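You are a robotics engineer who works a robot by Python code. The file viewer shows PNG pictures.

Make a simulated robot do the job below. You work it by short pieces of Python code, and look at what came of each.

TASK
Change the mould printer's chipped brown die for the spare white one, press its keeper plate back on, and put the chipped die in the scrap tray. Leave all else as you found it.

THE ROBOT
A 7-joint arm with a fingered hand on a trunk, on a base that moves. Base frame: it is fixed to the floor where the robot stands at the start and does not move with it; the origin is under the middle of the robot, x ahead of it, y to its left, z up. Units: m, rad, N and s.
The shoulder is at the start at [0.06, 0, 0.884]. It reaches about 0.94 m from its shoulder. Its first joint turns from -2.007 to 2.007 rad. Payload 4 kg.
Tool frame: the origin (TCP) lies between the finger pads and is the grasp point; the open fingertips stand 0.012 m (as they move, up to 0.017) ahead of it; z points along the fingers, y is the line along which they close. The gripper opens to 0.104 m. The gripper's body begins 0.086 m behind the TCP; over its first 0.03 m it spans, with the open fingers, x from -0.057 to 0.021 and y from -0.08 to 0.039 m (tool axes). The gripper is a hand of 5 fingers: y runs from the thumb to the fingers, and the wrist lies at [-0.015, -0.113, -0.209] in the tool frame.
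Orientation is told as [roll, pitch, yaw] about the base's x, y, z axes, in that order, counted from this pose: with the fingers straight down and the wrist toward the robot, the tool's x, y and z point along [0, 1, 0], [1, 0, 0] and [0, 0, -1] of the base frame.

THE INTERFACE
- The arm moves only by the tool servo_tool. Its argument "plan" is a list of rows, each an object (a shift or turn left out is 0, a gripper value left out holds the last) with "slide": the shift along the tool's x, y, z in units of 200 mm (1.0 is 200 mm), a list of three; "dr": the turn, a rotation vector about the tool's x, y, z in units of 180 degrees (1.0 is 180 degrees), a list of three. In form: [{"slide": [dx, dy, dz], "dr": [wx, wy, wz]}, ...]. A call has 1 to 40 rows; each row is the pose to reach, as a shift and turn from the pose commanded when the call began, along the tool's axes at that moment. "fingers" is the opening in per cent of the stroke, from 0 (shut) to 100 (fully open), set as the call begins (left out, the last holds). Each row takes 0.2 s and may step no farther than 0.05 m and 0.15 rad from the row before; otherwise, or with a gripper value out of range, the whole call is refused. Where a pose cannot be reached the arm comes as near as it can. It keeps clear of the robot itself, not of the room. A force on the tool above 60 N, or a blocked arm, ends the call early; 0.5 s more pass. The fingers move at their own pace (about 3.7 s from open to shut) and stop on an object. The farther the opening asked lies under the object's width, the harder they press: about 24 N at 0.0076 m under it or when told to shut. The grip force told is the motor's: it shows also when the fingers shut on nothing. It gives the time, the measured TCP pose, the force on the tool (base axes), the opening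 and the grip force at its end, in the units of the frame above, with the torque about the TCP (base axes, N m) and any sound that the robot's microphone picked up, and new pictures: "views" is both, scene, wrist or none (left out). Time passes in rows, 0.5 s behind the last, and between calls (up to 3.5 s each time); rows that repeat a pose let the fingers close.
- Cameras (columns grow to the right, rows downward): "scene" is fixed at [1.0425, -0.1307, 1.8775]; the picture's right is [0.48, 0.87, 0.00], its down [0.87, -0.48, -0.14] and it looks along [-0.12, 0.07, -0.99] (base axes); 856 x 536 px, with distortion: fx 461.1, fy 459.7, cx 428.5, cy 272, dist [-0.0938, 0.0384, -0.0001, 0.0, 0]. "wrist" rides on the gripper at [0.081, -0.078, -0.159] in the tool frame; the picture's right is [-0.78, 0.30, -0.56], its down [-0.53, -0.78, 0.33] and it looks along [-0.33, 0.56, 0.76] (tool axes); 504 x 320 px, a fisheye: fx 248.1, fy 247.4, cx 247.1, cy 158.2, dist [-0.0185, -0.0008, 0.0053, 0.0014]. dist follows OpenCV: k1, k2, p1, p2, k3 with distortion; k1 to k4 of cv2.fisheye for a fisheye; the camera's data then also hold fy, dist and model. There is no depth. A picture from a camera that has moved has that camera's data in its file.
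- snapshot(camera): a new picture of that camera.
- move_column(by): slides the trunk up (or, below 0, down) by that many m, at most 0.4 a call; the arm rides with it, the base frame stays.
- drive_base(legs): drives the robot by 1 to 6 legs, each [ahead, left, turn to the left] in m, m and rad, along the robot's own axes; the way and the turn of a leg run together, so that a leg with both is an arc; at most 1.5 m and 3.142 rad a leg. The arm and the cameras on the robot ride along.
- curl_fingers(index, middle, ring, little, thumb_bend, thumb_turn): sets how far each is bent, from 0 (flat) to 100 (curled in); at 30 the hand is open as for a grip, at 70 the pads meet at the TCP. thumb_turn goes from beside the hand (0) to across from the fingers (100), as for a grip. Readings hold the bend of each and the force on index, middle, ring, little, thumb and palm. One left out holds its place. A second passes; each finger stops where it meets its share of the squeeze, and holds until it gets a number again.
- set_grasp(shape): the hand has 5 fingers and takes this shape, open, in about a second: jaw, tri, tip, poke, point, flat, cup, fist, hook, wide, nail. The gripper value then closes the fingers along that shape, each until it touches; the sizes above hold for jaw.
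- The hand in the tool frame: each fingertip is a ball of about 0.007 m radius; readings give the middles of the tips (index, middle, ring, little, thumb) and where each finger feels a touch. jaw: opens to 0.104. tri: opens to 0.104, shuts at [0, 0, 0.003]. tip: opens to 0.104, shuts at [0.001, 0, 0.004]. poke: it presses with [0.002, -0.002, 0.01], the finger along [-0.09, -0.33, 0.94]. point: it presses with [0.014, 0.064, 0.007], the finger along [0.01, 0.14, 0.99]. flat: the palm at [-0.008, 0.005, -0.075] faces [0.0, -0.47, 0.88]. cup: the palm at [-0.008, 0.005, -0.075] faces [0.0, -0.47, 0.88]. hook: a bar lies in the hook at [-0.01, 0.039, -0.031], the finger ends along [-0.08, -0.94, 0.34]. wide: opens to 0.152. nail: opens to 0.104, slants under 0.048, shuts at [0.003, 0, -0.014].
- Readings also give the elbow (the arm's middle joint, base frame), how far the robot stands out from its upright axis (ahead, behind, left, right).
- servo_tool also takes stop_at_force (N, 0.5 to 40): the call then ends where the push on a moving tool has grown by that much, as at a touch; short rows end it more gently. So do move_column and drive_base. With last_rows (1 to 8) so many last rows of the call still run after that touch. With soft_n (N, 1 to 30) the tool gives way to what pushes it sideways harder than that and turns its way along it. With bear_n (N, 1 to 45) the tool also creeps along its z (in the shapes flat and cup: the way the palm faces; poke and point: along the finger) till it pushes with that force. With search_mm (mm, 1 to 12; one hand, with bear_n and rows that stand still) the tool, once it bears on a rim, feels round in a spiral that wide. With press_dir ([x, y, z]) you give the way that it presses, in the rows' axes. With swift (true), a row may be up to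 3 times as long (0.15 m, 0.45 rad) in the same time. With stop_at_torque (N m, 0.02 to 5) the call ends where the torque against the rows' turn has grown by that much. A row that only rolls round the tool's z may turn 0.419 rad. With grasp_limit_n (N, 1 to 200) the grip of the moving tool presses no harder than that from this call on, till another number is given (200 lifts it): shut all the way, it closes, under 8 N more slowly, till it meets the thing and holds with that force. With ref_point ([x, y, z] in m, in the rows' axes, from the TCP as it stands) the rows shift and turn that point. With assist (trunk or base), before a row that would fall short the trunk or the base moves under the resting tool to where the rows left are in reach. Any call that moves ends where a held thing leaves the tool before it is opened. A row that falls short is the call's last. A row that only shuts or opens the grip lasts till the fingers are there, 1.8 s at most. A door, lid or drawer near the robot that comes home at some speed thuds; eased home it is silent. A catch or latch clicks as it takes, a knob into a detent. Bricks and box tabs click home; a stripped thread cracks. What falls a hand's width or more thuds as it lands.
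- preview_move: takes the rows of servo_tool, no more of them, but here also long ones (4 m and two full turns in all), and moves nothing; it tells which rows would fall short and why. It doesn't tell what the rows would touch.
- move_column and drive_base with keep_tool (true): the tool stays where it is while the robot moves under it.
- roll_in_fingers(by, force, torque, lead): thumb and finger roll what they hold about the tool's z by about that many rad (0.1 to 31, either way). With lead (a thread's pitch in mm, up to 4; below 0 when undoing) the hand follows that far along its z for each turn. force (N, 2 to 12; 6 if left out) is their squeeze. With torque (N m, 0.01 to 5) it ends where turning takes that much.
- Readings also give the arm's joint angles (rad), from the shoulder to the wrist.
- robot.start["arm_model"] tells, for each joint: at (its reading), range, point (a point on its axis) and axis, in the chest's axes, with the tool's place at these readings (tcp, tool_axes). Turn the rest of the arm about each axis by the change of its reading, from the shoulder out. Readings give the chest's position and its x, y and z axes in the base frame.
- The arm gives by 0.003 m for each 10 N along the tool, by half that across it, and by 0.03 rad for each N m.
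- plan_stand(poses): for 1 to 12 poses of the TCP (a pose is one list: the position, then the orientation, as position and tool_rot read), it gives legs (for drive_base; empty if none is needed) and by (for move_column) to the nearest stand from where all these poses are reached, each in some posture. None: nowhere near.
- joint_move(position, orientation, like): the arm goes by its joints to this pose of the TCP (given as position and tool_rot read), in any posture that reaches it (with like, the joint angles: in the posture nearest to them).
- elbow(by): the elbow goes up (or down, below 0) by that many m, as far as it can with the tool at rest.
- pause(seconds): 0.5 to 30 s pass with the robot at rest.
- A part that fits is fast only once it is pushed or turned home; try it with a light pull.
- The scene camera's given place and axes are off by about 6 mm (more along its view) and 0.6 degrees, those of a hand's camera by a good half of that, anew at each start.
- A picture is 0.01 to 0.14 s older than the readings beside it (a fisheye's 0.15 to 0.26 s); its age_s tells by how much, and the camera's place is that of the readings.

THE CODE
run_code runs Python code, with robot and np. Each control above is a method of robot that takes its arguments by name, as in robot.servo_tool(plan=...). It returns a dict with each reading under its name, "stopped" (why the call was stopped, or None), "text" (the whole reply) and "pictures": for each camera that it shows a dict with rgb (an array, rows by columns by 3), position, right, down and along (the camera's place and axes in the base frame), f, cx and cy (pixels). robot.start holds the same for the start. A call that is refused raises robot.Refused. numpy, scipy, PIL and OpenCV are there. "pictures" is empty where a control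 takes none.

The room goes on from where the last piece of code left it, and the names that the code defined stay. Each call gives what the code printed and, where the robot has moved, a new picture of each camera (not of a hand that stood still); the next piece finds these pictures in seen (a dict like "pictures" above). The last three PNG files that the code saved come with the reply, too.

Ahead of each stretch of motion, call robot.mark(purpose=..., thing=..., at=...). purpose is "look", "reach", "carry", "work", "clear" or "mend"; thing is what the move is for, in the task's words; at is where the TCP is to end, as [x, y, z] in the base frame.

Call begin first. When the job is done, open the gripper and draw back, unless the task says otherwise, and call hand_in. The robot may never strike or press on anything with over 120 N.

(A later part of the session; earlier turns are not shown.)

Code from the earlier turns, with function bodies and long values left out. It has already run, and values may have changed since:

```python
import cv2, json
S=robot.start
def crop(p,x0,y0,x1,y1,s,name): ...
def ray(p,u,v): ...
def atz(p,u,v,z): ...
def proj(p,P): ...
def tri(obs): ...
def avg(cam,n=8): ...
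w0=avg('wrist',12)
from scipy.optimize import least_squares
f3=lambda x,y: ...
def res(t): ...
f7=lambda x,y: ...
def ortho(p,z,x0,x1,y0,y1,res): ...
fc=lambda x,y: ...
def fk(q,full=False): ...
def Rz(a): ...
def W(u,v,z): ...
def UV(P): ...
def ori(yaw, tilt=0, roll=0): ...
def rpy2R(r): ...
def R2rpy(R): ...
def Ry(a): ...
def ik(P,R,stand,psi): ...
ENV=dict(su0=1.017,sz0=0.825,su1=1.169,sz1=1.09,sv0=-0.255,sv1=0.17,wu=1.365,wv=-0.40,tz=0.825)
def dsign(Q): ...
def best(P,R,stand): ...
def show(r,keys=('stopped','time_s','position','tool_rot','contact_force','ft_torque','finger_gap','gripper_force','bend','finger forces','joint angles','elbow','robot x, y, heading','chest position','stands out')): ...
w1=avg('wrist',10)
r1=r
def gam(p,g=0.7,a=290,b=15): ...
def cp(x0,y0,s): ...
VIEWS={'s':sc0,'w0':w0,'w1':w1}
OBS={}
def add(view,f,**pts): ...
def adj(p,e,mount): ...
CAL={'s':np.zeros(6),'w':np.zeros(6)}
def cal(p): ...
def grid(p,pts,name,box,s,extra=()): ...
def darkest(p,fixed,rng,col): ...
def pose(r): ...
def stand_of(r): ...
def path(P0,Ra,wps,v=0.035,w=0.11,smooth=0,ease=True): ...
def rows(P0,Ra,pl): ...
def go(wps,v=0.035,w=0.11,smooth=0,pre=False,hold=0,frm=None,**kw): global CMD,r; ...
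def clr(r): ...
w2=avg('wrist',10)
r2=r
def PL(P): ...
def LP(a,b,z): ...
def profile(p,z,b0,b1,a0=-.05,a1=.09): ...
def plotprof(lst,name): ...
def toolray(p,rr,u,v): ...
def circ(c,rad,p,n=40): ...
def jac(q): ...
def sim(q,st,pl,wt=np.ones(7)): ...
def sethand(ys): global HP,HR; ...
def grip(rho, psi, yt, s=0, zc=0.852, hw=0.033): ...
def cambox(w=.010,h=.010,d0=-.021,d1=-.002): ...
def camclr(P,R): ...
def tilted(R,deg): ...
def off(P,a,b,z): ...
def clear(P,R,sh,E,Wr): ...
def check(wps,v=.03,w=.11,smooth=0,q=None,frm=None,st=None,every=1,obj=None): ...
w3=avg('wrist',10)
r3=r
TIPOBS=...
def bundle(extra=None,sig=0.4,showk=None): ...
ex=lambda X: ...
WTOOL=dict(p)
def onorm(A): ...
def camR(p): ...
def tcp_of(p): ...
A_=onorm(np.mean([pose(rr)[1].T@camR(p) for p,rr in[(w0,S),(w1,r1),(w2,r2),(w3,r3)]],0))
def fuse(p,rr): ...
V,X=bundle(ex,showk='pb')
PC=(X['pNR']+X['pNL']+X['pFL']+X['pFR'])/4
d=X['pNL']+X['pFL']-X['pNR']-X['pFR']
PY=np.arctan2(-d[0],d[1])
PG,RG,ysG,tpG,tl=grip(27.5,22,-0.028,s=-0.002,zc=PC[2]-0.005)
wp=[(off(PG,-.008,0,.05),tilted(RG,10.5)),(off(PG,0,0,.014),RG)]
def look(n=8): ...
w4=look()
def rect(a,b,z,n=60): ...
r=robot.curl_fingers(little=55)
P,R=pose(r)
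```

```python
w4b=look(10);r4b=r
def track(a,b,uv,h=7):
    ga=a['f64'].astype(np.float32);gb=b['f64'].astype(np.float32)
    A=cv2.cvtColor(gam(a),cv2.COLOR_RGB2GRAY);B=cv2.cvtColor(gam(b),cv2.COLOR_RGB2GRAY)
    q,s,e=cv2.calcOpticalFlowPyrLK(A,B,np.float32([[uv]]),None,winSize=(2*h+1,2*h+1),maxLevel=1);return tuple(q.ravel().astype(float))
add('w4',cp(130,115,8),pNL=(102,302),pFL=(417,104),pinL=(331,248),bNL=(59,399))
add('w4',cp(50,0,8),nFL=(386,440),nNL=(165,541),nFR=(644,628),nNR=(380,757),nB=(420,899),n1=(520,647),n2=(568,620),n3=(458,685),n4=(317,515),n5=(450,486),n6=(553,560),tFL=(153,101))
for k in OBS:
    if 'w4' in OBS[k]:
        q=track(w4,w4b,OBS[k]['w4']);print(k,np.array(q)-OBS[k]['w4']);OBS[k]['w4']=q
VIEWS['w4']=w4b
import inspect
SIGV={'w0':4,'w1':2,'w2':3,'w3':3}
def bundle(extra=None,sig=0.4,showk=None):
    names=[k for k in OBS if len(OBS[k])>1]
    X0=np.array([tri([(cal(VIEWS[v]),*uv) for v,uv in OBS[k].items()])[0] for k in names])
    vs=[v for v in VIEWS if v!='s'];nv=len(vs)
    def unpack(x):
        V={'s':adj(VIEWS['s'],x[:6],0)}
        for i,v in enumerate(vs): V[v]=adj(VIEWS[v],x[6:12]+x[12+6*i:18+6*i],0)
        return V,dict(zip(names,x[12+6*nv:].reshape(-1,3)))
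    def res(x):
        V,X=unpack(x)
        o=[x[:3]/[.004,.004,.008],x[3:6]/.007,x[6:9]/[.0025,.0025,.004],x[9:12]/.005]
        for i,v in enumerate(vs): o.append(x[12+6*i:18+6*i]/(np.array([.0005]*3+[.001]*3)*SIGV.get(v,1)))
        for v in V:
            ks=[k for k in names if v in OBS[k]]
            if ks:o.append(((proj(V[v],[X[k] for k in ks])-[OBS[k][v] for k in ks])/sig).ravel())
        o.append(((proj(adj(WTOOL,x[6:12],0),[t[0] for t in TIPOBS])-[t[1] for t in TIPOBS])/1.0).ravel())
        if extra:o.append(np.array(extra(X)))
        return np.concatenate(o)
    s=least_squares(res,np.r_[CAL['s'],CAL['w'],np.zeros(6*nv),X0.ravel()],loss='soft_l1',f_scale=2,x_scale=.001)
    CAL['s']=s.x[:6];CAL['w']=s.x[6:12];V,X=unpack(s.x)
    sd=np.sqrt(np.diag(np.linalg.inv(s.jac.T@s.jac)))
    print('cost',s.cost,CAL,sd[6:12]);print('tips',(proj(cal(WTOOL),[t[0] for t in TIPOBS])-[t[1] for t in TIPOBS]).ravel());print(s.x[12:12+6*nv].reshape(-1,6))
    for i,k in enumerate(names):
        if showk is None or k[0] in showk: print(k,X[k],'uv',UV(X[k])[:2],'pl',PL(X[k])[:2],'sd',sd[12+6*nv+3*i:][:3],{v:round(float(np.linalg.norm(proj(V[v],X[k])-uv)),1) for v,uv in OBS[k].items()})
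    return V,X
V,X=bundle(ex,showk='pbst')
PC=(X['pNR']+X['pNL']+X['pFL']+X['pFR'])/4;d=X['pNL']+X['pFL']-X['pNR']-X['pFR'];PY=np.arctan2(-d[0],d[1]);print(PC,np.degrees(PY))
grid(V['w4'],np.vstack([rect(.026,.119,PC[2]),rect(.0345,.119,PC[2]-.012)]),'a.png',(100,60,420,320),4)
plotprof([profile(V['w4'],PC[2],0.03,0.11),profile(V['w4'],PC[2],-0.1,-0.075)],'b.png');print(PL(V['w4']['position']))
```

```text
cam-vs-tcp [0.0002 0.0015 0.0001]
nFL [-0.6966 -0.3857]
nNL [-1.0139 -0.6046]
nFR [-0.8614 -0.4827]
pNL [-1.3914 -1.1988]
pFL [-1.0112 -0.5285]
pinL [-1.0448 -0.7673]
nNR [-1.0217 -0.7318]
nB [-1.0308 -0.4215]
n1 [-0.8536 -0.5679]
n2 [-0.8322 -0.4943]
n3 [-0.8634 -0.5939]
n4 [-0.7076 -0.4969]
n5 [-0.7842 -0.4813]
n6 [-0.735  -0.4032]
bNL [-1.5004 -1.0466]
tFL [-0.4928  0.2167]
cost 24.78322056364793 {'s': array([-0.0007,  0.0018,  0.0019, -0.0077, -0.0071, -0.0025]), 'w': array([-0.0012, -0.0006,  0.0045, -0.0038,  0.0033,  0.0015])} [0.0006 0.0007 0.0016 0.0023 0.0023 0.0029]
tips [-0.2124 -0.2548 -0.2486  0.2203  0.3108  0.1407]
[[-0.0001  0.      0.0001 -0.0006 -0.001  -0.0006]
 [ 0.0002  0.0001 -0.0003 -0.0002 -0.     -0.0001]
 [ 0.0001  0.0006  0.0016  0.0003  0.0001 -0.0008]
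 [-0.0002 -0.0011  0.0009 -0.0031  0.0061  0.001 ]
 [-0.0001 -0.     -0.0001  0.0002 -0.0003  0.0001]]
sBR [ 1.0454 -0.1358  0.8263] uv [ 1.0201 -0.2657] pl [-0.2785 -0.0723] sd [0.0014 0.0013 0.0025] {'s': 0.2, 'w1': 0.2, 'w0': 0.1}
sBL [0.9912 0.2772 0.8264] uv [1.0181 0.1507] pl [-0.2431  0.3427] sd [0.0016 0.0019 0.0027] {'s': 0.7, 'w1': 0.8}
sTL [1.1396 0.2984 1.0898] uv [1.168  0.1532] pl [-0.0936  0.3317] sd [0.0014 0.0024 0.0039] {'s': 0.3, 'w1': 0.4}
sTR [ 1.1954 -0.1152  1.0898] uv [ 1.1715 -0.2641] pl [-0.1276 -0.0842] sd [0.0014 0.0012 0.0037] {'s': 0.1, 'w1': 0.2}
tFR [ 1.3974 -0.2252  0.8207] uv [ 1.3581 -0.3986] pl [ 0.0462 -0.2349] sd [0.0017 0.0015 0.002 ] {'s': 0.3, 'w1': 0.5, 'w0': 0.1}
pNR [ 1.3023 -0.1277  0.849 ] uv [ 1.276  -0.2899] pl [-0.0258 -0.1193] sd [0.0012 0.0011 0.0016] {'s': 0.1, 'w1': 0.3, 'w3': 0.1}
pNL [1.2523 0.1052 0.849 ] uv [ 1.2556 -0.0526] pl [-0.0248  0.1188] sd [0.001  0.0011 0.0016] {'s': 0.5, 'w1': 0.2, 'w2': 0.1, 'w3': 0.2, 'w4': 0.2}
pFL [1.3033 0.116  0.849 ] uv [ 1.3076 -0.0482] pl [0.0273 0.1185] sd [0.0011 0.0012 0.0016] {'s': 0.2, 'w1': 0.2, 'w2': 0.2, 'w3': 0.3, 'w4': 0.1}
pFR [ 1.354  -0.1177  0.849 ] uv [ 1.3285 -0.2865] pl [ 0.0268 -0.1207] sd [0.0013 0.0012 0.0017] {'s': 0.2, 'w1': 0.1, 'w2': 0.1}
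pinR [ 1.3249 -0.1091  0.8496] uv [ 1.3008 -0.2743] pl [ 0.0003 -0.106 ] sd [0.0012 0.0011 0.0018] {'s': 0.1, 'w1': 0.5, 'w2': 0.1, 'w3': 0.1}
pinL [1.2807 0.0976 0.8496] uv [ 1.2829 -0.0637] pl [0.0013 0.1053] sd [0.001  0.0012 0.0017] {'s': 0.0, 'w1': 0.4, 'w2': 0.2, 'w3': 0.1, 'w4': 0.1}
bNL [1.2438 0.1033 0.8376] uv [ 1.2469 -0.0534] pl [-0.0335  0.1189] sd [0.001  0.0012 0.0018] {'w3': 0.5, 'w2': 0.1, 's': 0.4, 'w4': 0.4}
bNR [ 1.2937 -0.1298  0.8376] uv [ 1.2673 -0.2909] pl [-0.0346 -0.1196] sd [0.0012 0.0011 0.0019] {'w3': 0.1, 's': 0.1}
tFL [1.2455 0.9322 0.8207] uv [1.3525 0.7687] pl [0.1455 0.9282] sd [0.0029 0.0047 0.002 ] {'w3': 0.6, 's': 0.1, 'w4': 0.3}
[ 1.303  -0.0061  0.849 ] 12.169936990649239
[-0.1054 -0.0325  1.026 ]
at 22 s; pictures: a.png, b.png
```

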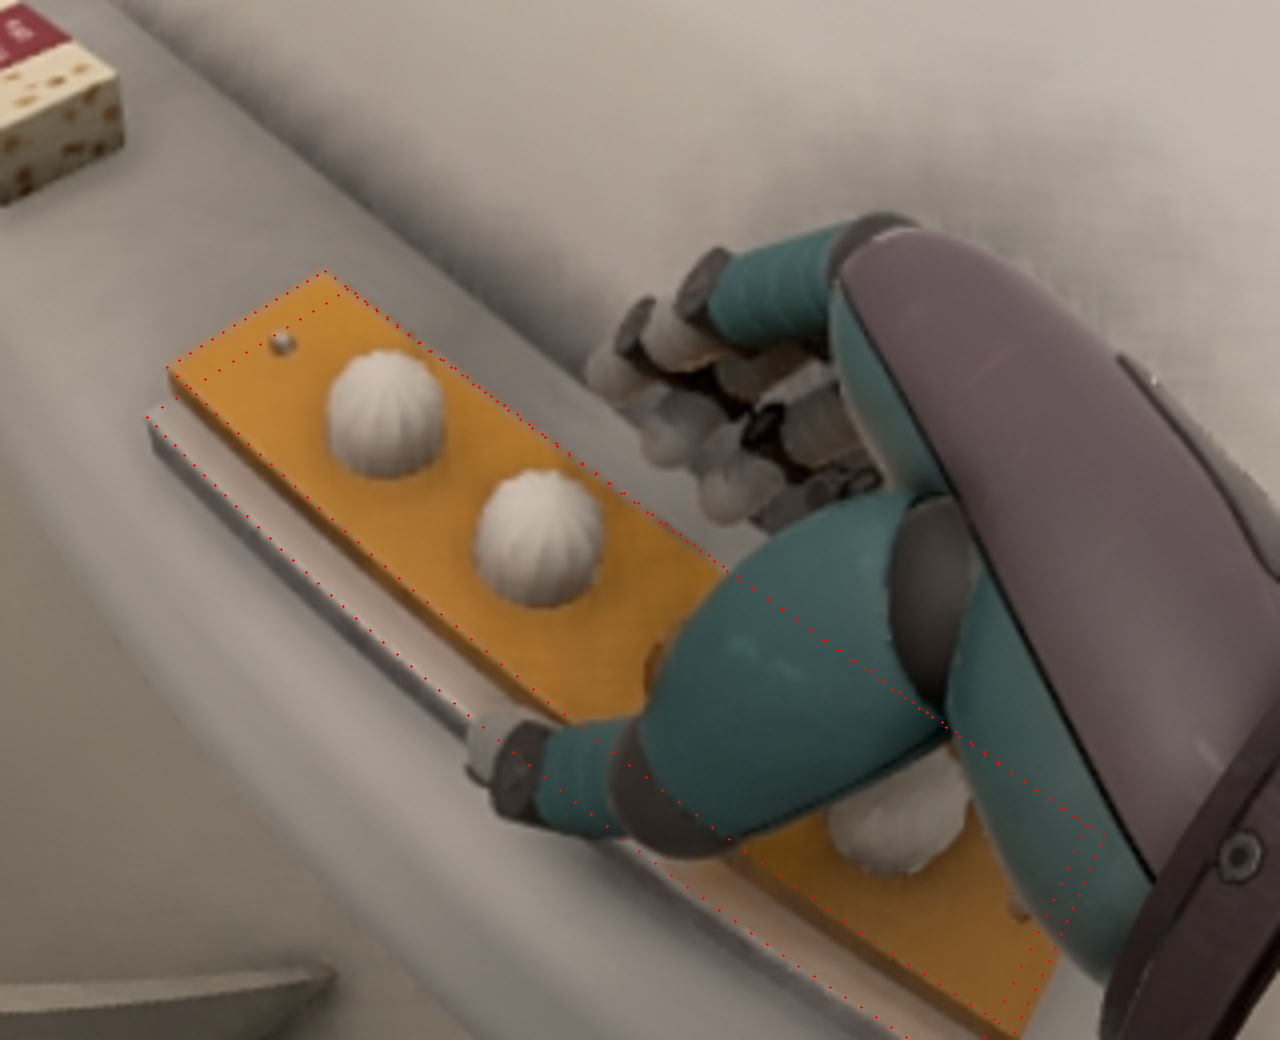

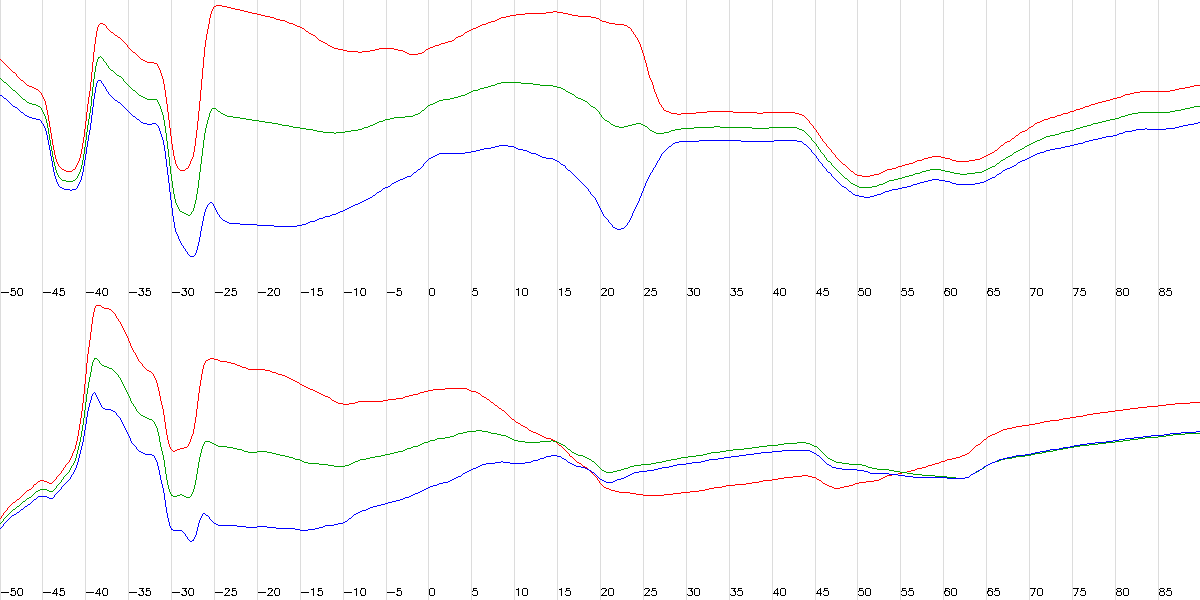

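```python
TX=np.array([0.0058,-0.0116,-0.0274,-0.046,0.001]);TZ=np.array([0.004,0.0043,-0.0008,-0.011,0.0029])
PG,RG,ysG,tpG,tl=grip(26.5,18,-0.0275,s=-0.001,zc=PC[2]-0.0035);print(ysG,tpG)
sethand(np.array(r['fingertips'])[:,1])
wp=[(off(PG,0.0005,0,.008),RG),(off(PG,0.0005,0,-.003),RG)]
_=check(wp,v=.006,w=.04)
print(PL(wp[0][0]+np.array(r['fingertips'])@RG.T))
go(wp,v=.002,w=.025,stop_at_force=3,frm=CMD,views='wrist')
P,R=pose(r);print(PL(P+np.array(r['fingertips'])@R.T))
```

```text
[ 0.0448  0.0385  0.0327  0.0259 -0.0275] [[ 0.033   0.0264  0.8577]
 [ 0.033   0.0102  0.8488]
 [ 0.033  -0.0071  0.8455]
 [ 0.033  -0.0294  0.8453]
 [-0.0333 -0.0002  0.846 ]]
0 [ 1.282 -0.164  0.865] E [ 0.884 -0.306  1.163] clr [0.019 0.005 0.041 0.016] [ 1.15  1.93  1.3   1.   -0.69  0.88 -0.99]  
1 [ 1.284 -0.164  0.862] E [ 0.881 -0.308  1.164] clr [0.015 0.005 0.045 0.017] [ 1.16  1.92  1.28  1.03 -0.7   0.82 -0.95]  
2 [ 1.285 -0.164  0.858] E [ 0.88  -0.308  1.164] clr [0.013 0.005 0.045 0.019] [ 1.17  1.92  1.27  1.04 -0.71  0.79 -0.94]  
3 [ 1.285 -0.164  0.852] E [ 0.881 -0.306  1.16 ] clr [0.013 0.005 0.047 0.022] [ 1.16  1.93  1.27  1.03 -0.71  0.8  -0.95]  
4 [ 1.285 -0.164  0.849] E [ 0.881 -0.305  1.158] clr [0.013 0.005 0.048 0.023] [ 1.16  1.94  1.27  1.02 -0.71  0.8  -0.95]  
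[[ 0.0382  0.028   0.8664]
 [ 0.0382  0.0117  0.8576]
 [ 0.0365 -0.0061  0.854 ]
 [ 0.0486 -0.025   0.8565]
 [-0.0391 -0.0022  0.853 ]]
stopped: stopped in row 11: the force on the tool changed by as much as was asked; the commanded pose now lies on the row's line, as far along as the tool got | time_s: 24.9 | position: [1.2958, -0.0017, 0.8512] | tool_rot: [0.465, -0.149, 0.528] | contact_force: [0.3, 1.8, 2.6] | ft_torque: [-0.01, -0.09, 0.03] | finger_gap: 0.0689 | gripper_force: 1.2 | bend: [37.0, 42.0, 48.0, 44.0, 50.0, 99.0] | finger forces: [0.0, 0.1, 2.4, 0.0, 0.3, 0.1] | joint angles: [1.161, 1.929, 1.269, 1.03, -0.698, 0.796, -0.951] | elbow: [0.9119, -0.1931, 1.1584] | robot x, y, heading: [0.6841, 0.0821, 0.135] | chest position: [0.6847, 0.0799, 1.2843] | stands out: [0.671, 0.276, 0.276, 0.38]
  * touch [None, None, [-0.0308, 0.0342, 0.0048], None, None]
  * joints allow a turn about the tool's z of [2.967, 0.0]
  * stopped in row 11 the force on the tool changed by as much as was asked; the commanded pose now lies on the row's line, as far along as the tool got
uv [ 1.2854 -0.1641  0.8512] err [ 0.0006 -0.0002  0.0021] [ 0.0032 -0.0006  0.0018] elbow uv [ 0.8805 -0.3059  1.1584] clear [0.0135 0.0041 0.0471 0.0228]
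[[ 0.0387  0.0277  0.8576]
 [ 0.0387  0.0115  0.8487]
 [ 0.0381 -0.0082  0.8437]
 [ 0.0492 -0.0252  0.8476]
 [-0.0386 -0.0025  0.844 ]]
at 25 s; pictures: scene, wrist
```

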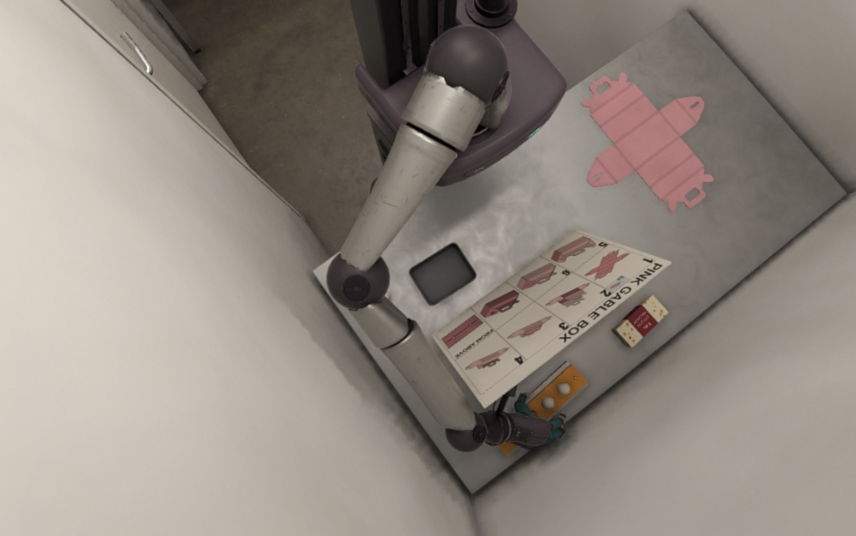

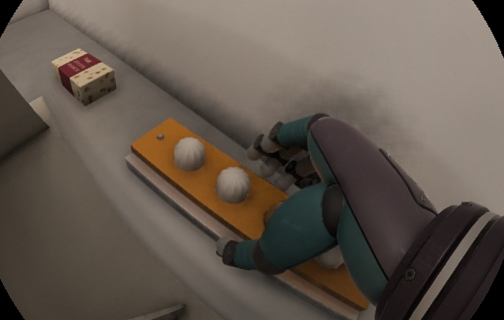

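```python
print(r['fingertips']);print(PL(P+R@np.array(r['touch'][2])))
w5=look();crop(gam(w5),110,100,390,320,5,'a.png')
print(PL(tcp_of(w5)[0]),PL(P))
```

```text
[[0.0058, 0.0498, 0.004], [-0.0116, 0.0435, 0.0043], [-0.0299, 0.0361, -0.0005], [-0.0461, 0.0419, -0.012], [0.001, -0.0342, 0.0029]]
[ 0.0365 -0.007   0.8384]
cam-vs-tcp [-0.0014 -0.0005  0.0003]
[-0.0068  0.0057  0.8513] [-0.0061  0.0058  0.8512]
at 25 s; pictures: a.png
```

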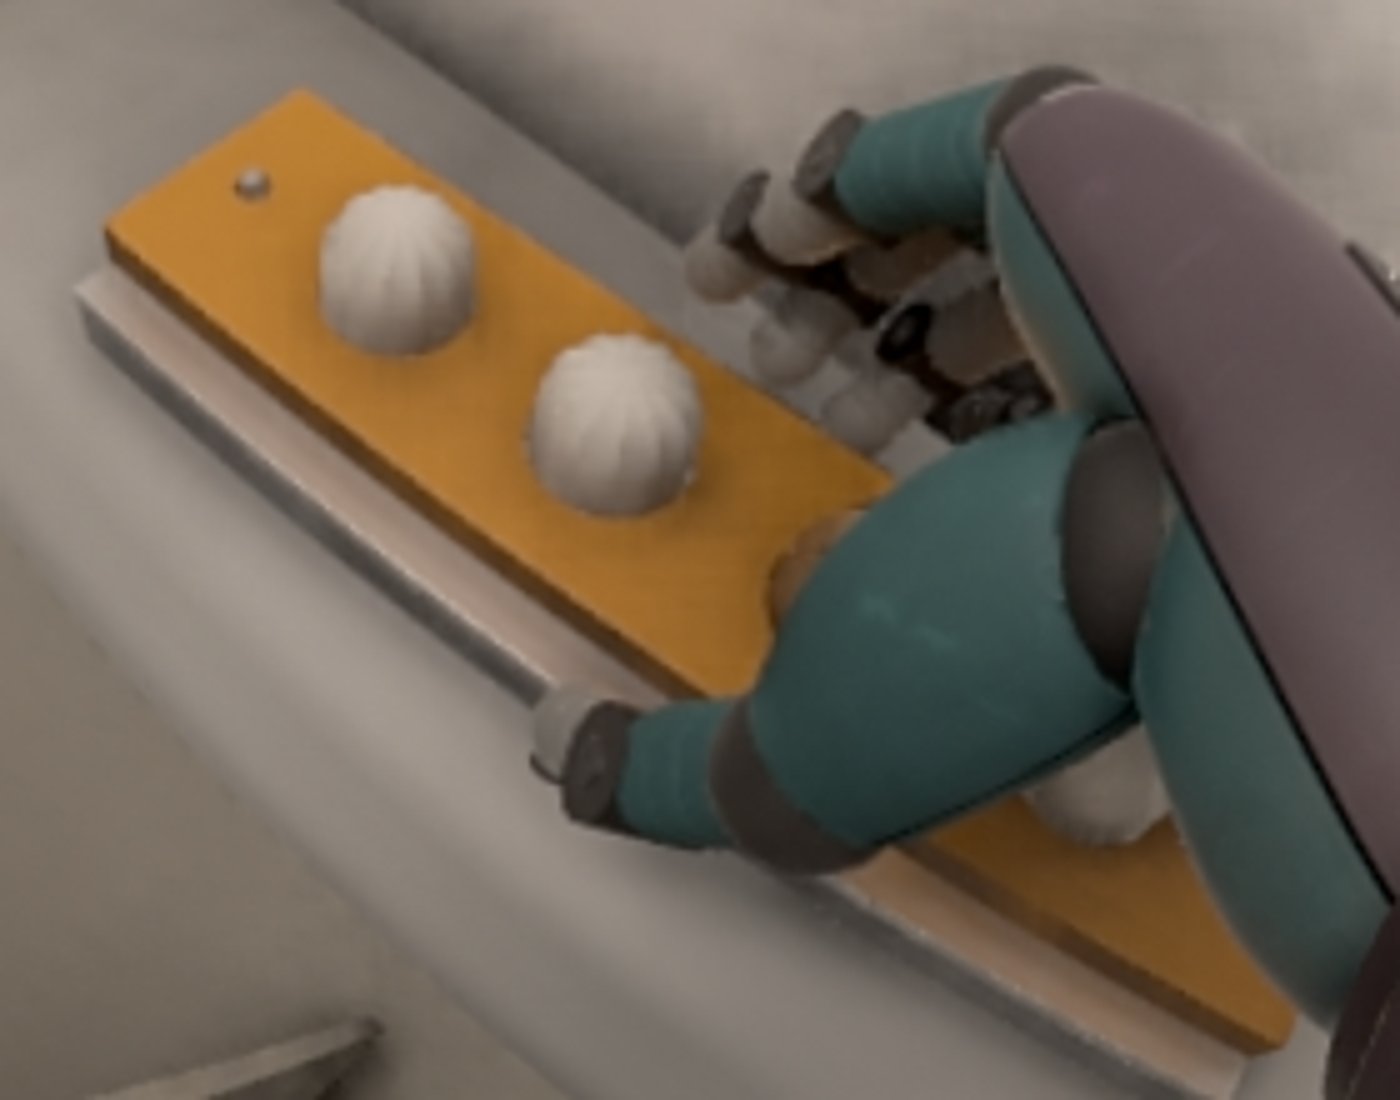

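```python
def rel(d,Rw=None,**kw):
    P,R=pose(r);return go([(P+np.array(d),R if Rw is None else Rw@R)],**kw)
def tipsPL():
    P,R=pose(r);print('tips',PL(P+np.array(r['fingertips'])@R.T).round(4).tolist())
    if 'touch' in r: print('touch',[None if t is None else PL(P+R@np.array(t)).round(4).tolist() for t in r['touch']])
rel([0,0,.001]);tipsPL()
r=robot.curl_fingers(middle=62,ring=66,little=70,thumb_bend=66);show(r);tipsPL();print(r['fingertips'])
w5=look();crop(gam(w5),110,100,390,320,5,'a.png')
```

```text
stopped: None | time_s: 25.9 | position: [1.2948, -0.0017, 0.8517] | tool_rot: [0.463, -0.146, 0.528] | contact_force: [0.4, 1.3, 0.6] | ft_torque: [0.04, -0.01, 0.01] | finger_gap: 0.0697 | gripper_force: 1.1 | bend: [37.0, 42.0, 48.0, 43.0, 50.0, 99.0] | finger forces: [0.1, 0.0, 0.6, 0.1, 0.0, 0.0] | joint angles: [1.164, 1.927, 1.267, 1.033, -0.698, 0.796, -0.948] | elbow: [0.9098, -0.1961, 1.1629] | robot x, y, heading: [0.6841, 0.0821, 0.135] | chest position: [0.685, 0.0798, 1.2843] | stands out: [0.67, 0.276, 0.276, 0.38]
  * touch [None, None, [-0.0299, 0.0348, 0.006], None, None]
  * joints allow a turn about the tool's z of [2.967, 0.0]
uv [ 1.2844 -0.164   0.8517] err [-0.001   0.     -0.0005] [-0.0032  0.0016 -0.0003] elbow uv [ 0.878  -0.3086  1.1629] clear [0.0133 0.0051 0.0444 0.0218]
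tips [[0.0378, 0.028, 0.858], [0.0377, 0.0117, 0.8491], [0.0358, -0.0067, 0.8457], [0.0482, -0.025, 0.848], [-0.0403, -0.0028, 0.8447]]
touch [None, None, [0.0357, -0.0054, 0.8382], None, None]
stopped: None | time_s: 27.4 | position: [1.2969, -0.0015, 0.8561] | tool_rot: [0.461, -0.154, 0.527] | contact_force: [1.8, 0.8, 6.9] | ft_torque: [0.02, -0.15, -0.05] | finger_gap: 0.063 | gripper_force: 10.9 | bend: [37.0, 47.0, 50.0, 56.0, 63.0, 100.0] | finger forces: [0.0, 4.3, 6.0, 4.0, 8.4, 0.0] | joint angles: [1.164, 1.925, 1.271, 1.037, -0.696, 0.794, -0.951] | elbow: [0.9098, -0.1961, 1.1629] | robot x, y, heading: [0.6842, 0.0821, 0.135] | chest position: [0.6847, 0.0801, 1.2844] | stands out: [0.668, 0.276, 0.276, 0.38]
  * mean force [-1.01, -0.47, 4.98]
  * touch [None, [-0.0102, 0.0309, 0.0065], [-0.031, 0.033, 0.0087], [-0.0529, 0.0228, -0.0031], [-0.0026, -0.0309, 0.013]]
tips [[0.0398, 0.0276, 0.8627], [0.0335, 0.0104, 0.8502], [0.0361, -0.008, 0.8469], [0.0323, -0.0328, 0.8459], [-0.0325, 0.0009, 0.8486]]
touch [None, [0.0275, 0.0097, 0.8506], [0.0366, -0.0059, 0.8398], [0.0346, -0.0327, 0.8391], [-0.0332, 0.0002, 0.8387]]
[[0.0058, 0.0498, 0.004], [-0.0119, 0.0367, 0.0071], [-0.0295, 0.033, 0.0015], [-0.0492, 0.0217, -0.0092], [0.0021, -0.0285, 0.0046]]
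cam-vs-tcp [-0.0026 -0.001  -0.002 ]
at 27 s; pictures: scene, wrist, a.png
```

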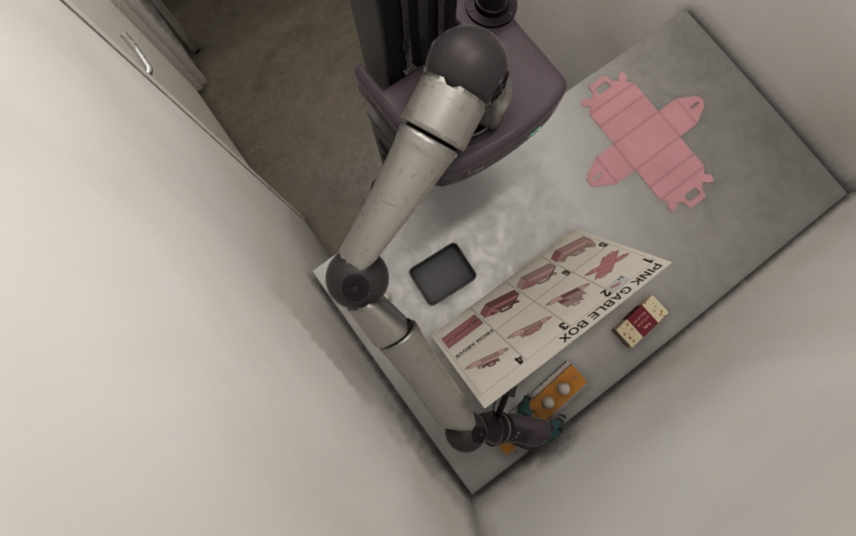

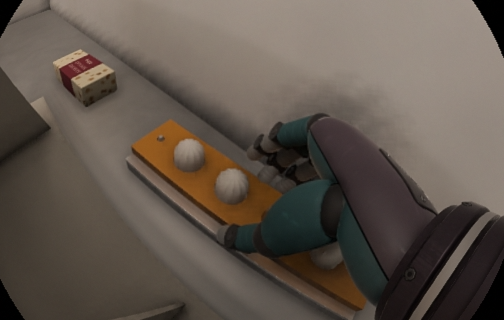

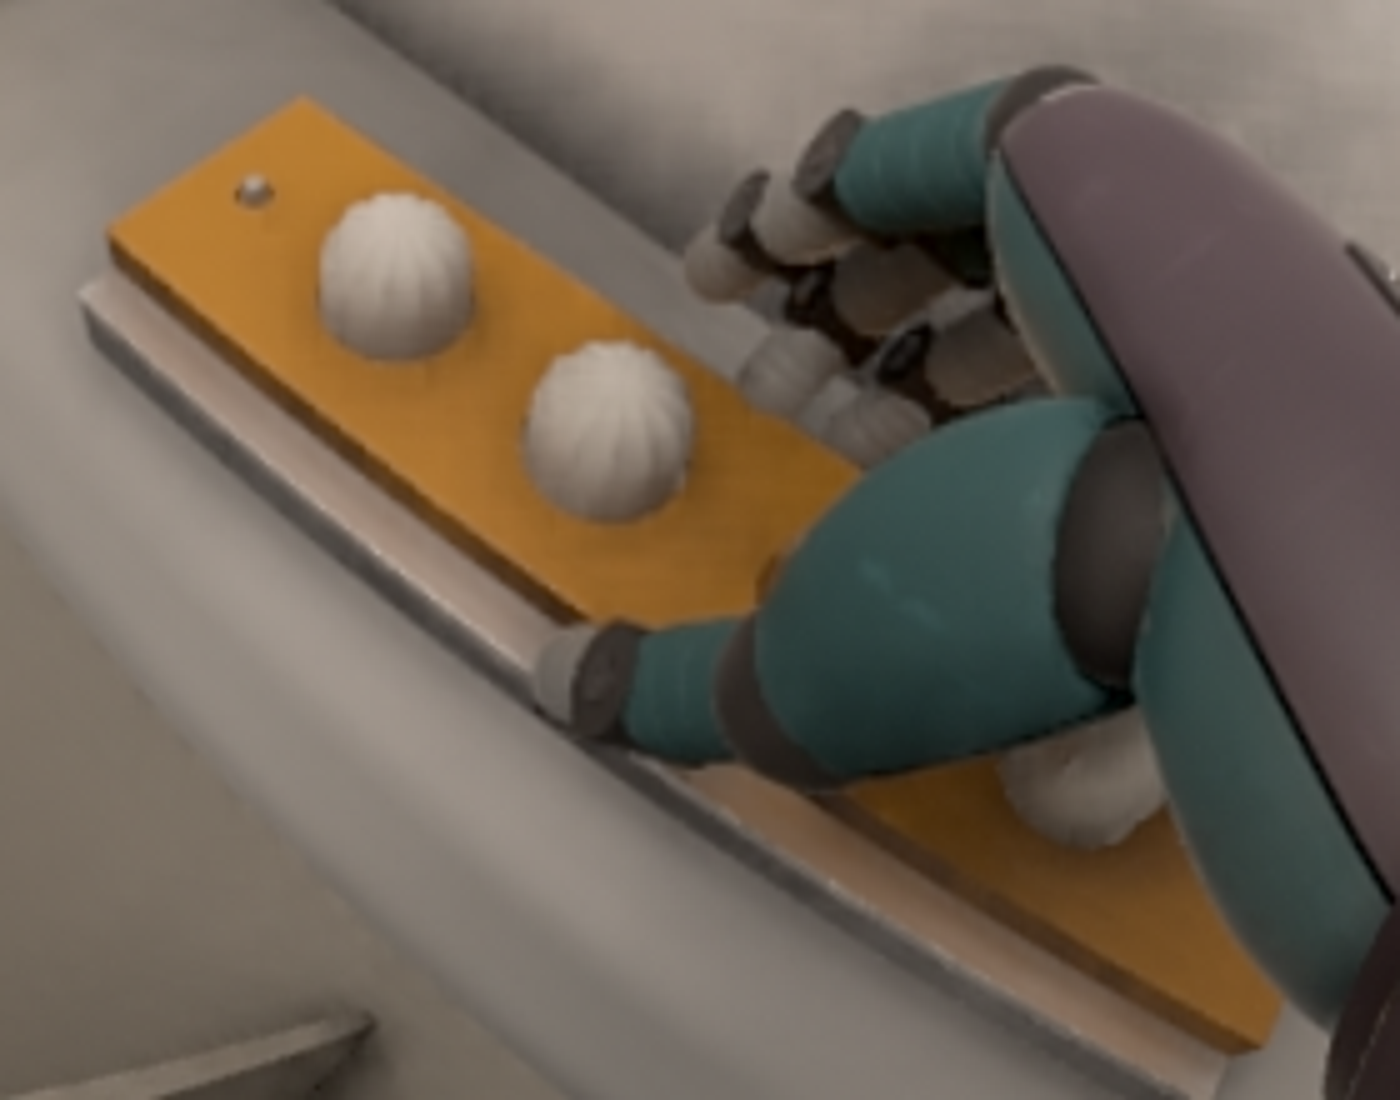

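```python
rel([0,0,.002],hold=2);tipsPL();print(r['fingertips'])
```

```text
stopped: None | time_s: 28.1 | position: [1.2939, -0.0029, 0.8548] | tool_rot: [0.466, -0.149, 0.524] | contact_force: [0.3, 1.6, 5.5] | ft_torque: [0.01, -0.15, -0.06] | finger_gap: 0.0621 | gripper_force: 16.8 | bend: [37.0, 46.0, 49.0, 55.0, 65.0, 100.0] | finger forces: [0.1, 6.2, 6.6, 5.8, 14.7, 0.1] | joint angles: [1.166, 1.922, 1.267, 1.042, -0.696, 0.791, -0.942] | elbow: [0.9082, -0.1963, 1.1634] | robot x, y, heading: [0.6841, 0.0821, 0.135] | chest position: [0.684, 0.0797, 1.2839] | stands out: [0.667, 0.276, 0.276, 0.38]
  * mean force [-0.12, 0.71, 5.27]
  * touch [None, [-0.0108, 0.0325, 0.007], [-0.0313, 0.0342, 0.0088], [-0.0528, 0.0241, -0.0062], [-0.0043, -0.0291, 0.0126]]
  * joints allow a turn about the tool's z of [2.967, 0.0]
uv [ 1.2833 -0.165   0.8548] err [-0.003  -0.0014 -0.0033] [ 0.0018  0.0068 -0.0022] elbow uv [ 0.8764 -0.3086  1.1634] clear [0.0145 0.0063 0.0444 0.0192]
tips [[0.0367, 0.0268, 0.8612], [0.0314, 0.009, 0.8482], [0.0346, -0.0091, 0.8437], [0.0311, -0.0342, 0.8442], [-0.0345, 0.0009, 0.8462]]
touch [None, [0.026, 0.0092, 0.8486], [0.0345, -0.0065, 0.8382], [0.0324, -0.0344, 0.8404], [-0.0343, -0.0015, 0.8374]]
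[[0.0058, 0.0498, 0.004], [-0.013, 0.0375, 0.0072], [-0.0311, 0.0343, 0.0027], [-0.0505, 0.0235, -0.0095], [0.0016, -0.0273, 0.006]]
at 28 s; pictures: scene, wrist
```

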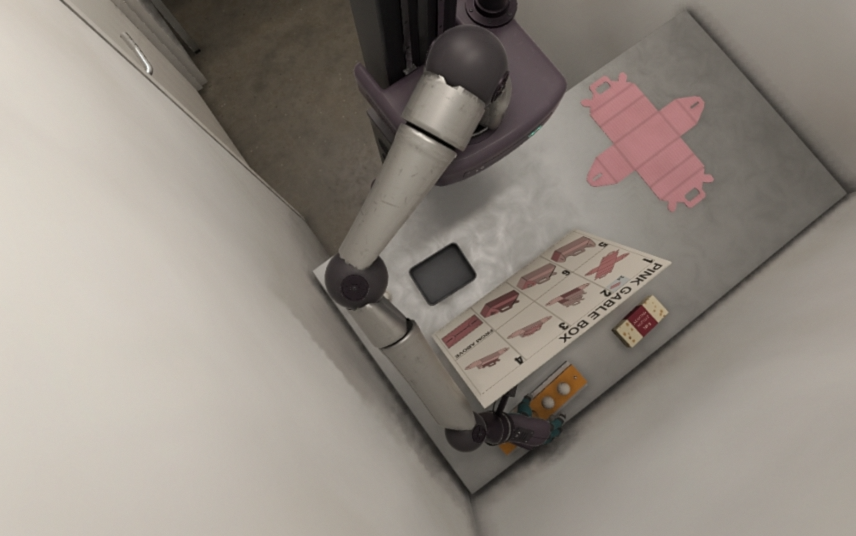

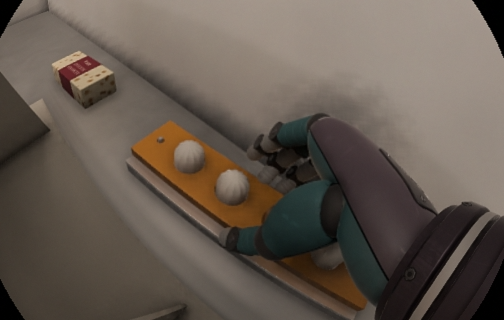

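```python
w5=look(12);crop(gam(w5,.6),200,205,270,275,14,'a.png');crop(gam(w5,.6),240,140,320,205,14,'b.png')
crop(gam(w0,.6),195,245,265,305,14,'c.png')
```

```text
cam-vs-tcp [0.0001 0.0006 0.0005]
at 28 s; pictures: a.png, b.png, c.png
```

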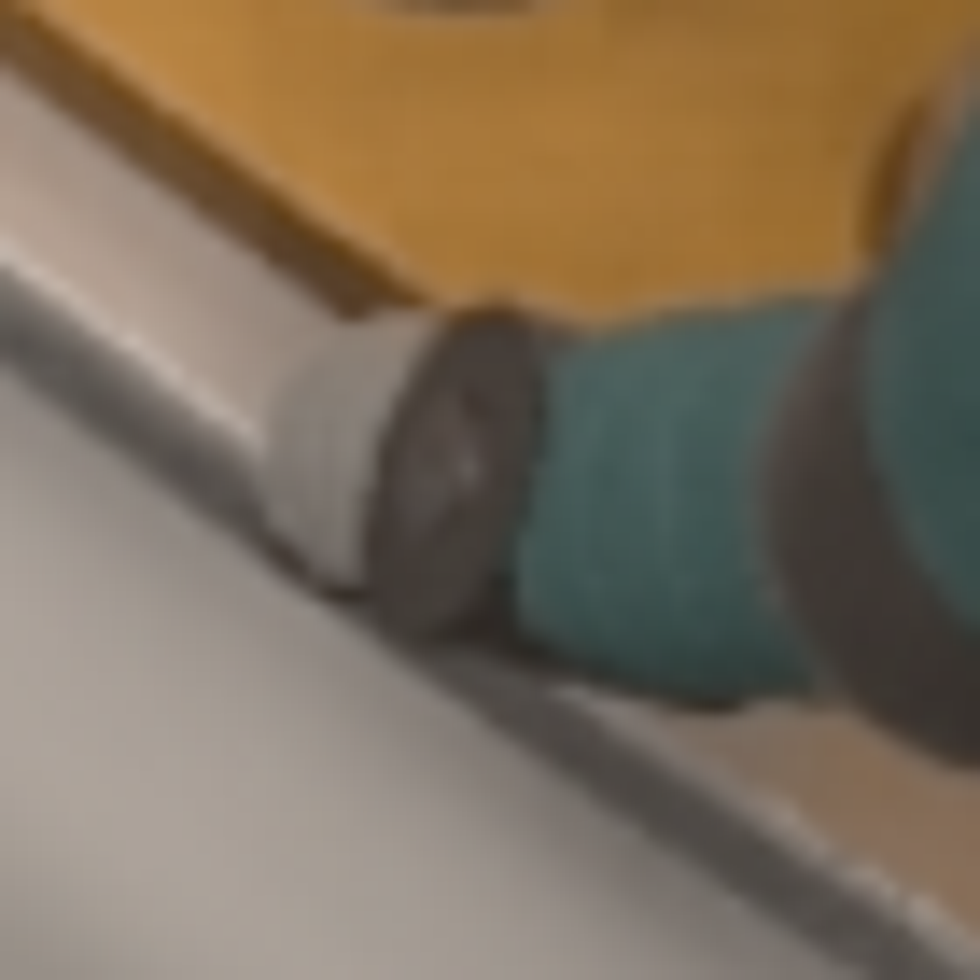

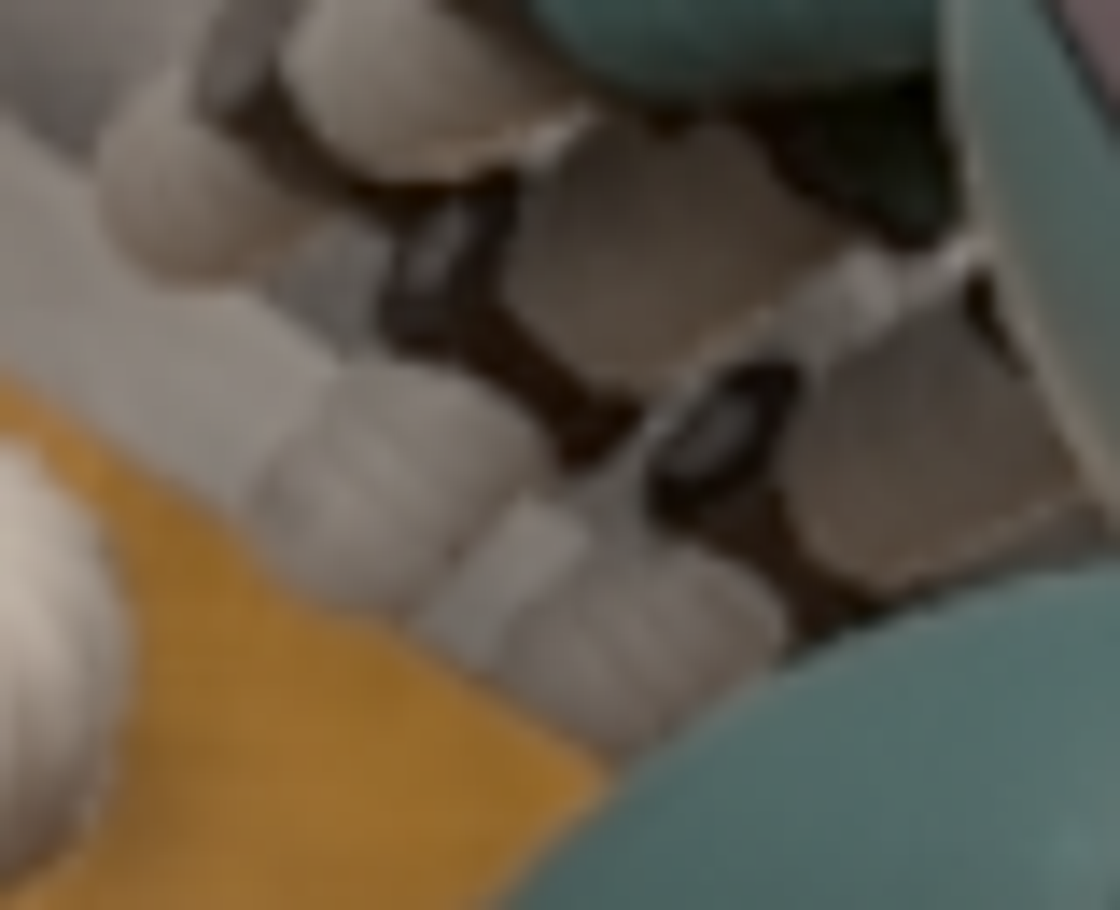

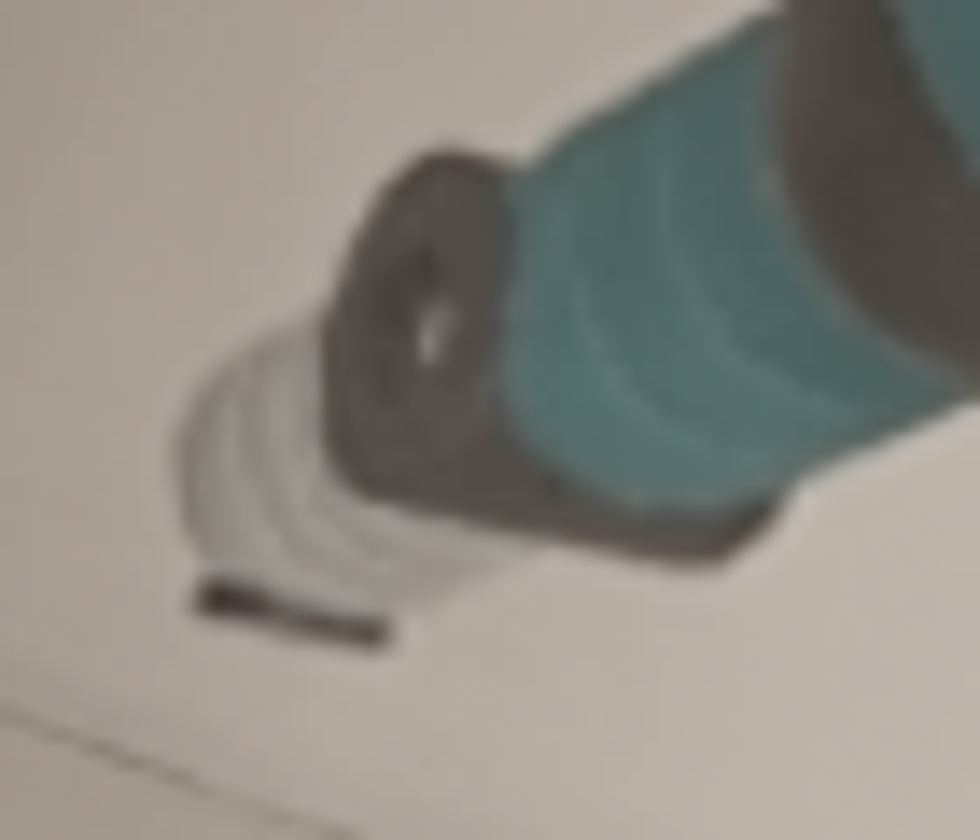

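```python
rel([0,0,.002],hold=2);tipsPL();print(r['fingertips'])
```

```text
stopped: None | time_s: 28.8 | position: [1.2936, -0.0026, 0.855] | tool_rot: [0.466, -0.147, 0.524] | contact_force: [0.9, -0.1, 0.5] | ft_torque: [0.05, -0.13, -0.11] | finger_gap: 0.0621 | gripper_force: 16.2 | bend: [37.0, 46.0, 49.0, 55.0, 65.0, 100.0] | finger forces: [0.1, 6.4, 5.9, 5.9, 14.4, 0.0] | joint angles: [1.169, 1.92, 1.265, 1.047, -0.696, 0.787, -0.941] | elbow: [0.9084, -0.1966, 1.1653] | robot x, y, heading: [0.6841, 0.0821, 0.135] | chest position: [0.6854, 0.0793, 1.2837] | stands out: [0.667, 0.276, 0.276, 0.379]
  * mean force [0.61, 0.63, 1.24]
  * touch [None, [-0.0105, 0.0316, 0.0083], [-0.0318, 0.0342, 0.0093], [-0.0526, 0.0242, -0.0052], [-0.0041, -0.0302, 0.0128]]
  * joints allow a turn about the tool's z of [2.967, 0.0]
uv [ 1.2831 -0.1647  0.855 ] err [-0.0003  0.0003 -0.0018] [-0.001   0.0017  0.    ] elbow uv [ 0.8766 -0.3089  1.1653] clear [0.0142 0.0065 0.0441 0.019 ]
tips [[0.0365, 0.0271, 0.8613], [0.0312, 0.0093, 0.8484], [0.0343, -0.0088, 0.8438], [0.0309, -0.0334, 0.845], [-0.0347, 0.0012, 0.8464]]
touch [None, [0.0248, 0.0101, 0.8476], [0.0344, -0.0063, 0.8377], [0.0321, -0.0334, 0.8398], [-0.0356, -0.0012, 0.8374]]
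[[0.0058, 0.0498, 0.004], [-0.013, 0.0375, 0.0072], [-0.0311, 0.0343, 0.0027], [-0.0498, 0.0238, -0.0098], [0.0016, -0.0273, 0.006]]
at 29 s; pictures: scene, wrist
```

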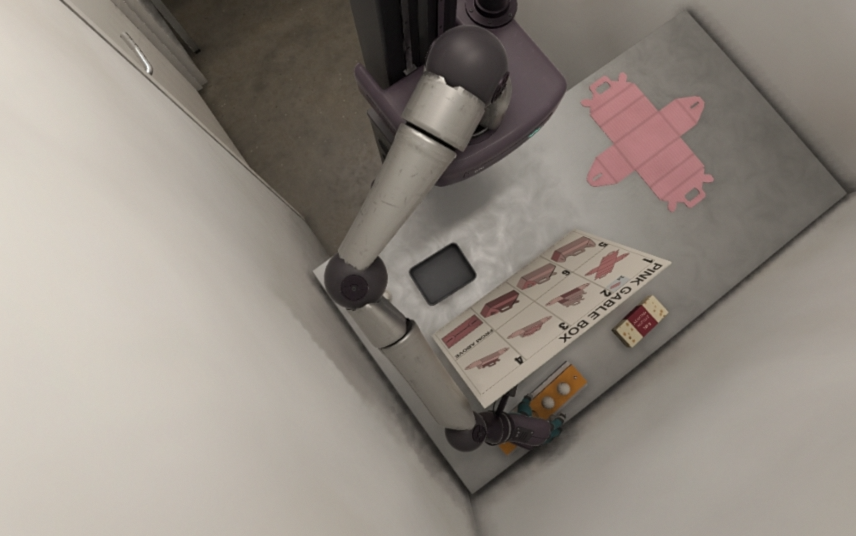

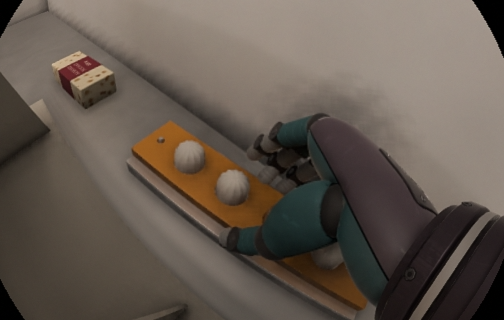

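```python
robot.mark(purpose='mend',thing='keeper plate',at=(pose(r)[0]+[0,0,.002]).tolist())
r=robot.curl_fingers(middle=45,ring=47,little=52,thumb_bend=51);show(r);tipsPL();print(r['fingertips'])
rel([0,0,.0024]);tipsPL();print(r['fingertips'])
```

```text
stopped: None | time_s: 30.3 | position: [1.2934, -0.0033, 0.8566] | tool_rot: [0.465, -0.145, 0.526] | contact_force: [-1.4, -1.2, 0.8] | ft_torque: [-0.04, 0.06, 0.0] | finger_gap: 0.0665 | gripper_force: 0.5 | bend: [37.0, 45.0, 47.0, 46.0, 50.0, 100.0] | finger forces: [0.0, 0.0, 0.0, 0.0, 1.7, 0.1] | joint angles: [1.168, 1.916, 1.264, 1.045, -0.696, 0.792, -0.937] | elbow: [0.9096, -0.1985, 1.1634] | robot x, y, heading: [0.6841, 0.0821, 0.135] | chest position: [0.6851, 0.0792, 1.2838] | stands out: [0.669, 0.276, 0.276, 0.38]
  * mean force [0.01, 0.0, 0.59]
  * touch [None, None, None, None, [-0.0128, -0.0319, 0.0097]]
tips [[0.0361, 0.0266, 0.8628], [0.0328, 0.0095, 0.8534], [0.035, -0.0065, 0.8493], [0.0451, -0.0259, 0.8527], [-0.0356, -0.01, 0.8467]]
touch [None, None, None, None, [-0.0346, -0.0111, 0.8377]]
[[0.0058, 0.0498, 0.004], [-0.0115, 0.0401, 0.0044], [-0.0273, 0.0367, 0.0005], [-0.0453, 0.0408, -0.0117], [-0.0075, -0.0312, 0.0023]]
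stopped: None | time_s: 31.2 | position: [1.2937, -0.0033, 0.8589] | tool_rot: [0.467, -0.145, 0.528] | contact_force: [0.1, -0.4, -0.1] | ft_torque: [0.0, 0.0, 0.0] | finger_gap: 0.0682 | gripper_force: 0.0 | bend: [37.0, 45.0, 47.0, 43.0, 47.0, 100.0] | finger forces: [0.0, 0.0, 0.0, 0.0, 0.0, 0.0] | joint angles: [1.169, 1.913, 1.264, 1.051, -0.696, 0.792, -0.935] | elbow: [0.9069, -0.1962, 1.1654] | robot x, y, heading: [0.6841, 0.0821, 0.135] | chest position: [0.6854, 0.0793, 1.2837] | stands out: [0.67, 0.276, 0.276, 0.38]
  * joints allow a turn about the tool's z of [2.967, -0.175]
uv [ 1.2831 -0.1654  0.8589] err [ 0.0003  0.     -0.0001] [0.0017 0.001  0.0023] elbow uv [ 0.8752 -0.3083  1.1654] clear [0.015  0.0063 0.0447 0.0174]
tips [[0.0363, 0.0266, 0.8651], [0.0331, 0.0095, 0.8557], [0.0353, -0.0065, 0.8516], [0.0475, -0.0259, 0.8564], [-0.0361, -0.0107, 0.8489]]
[[0.0058, 0.0498, 0.004], [-0.0115, 0.0401, 0.0044], [-0.0273, 0.0367, 0.0005], [-0.0454, 0.0429, -0.0131], [-0.0078, -0.0322, 0.0021]]
at 31 s; pictures: scene, wrist
```

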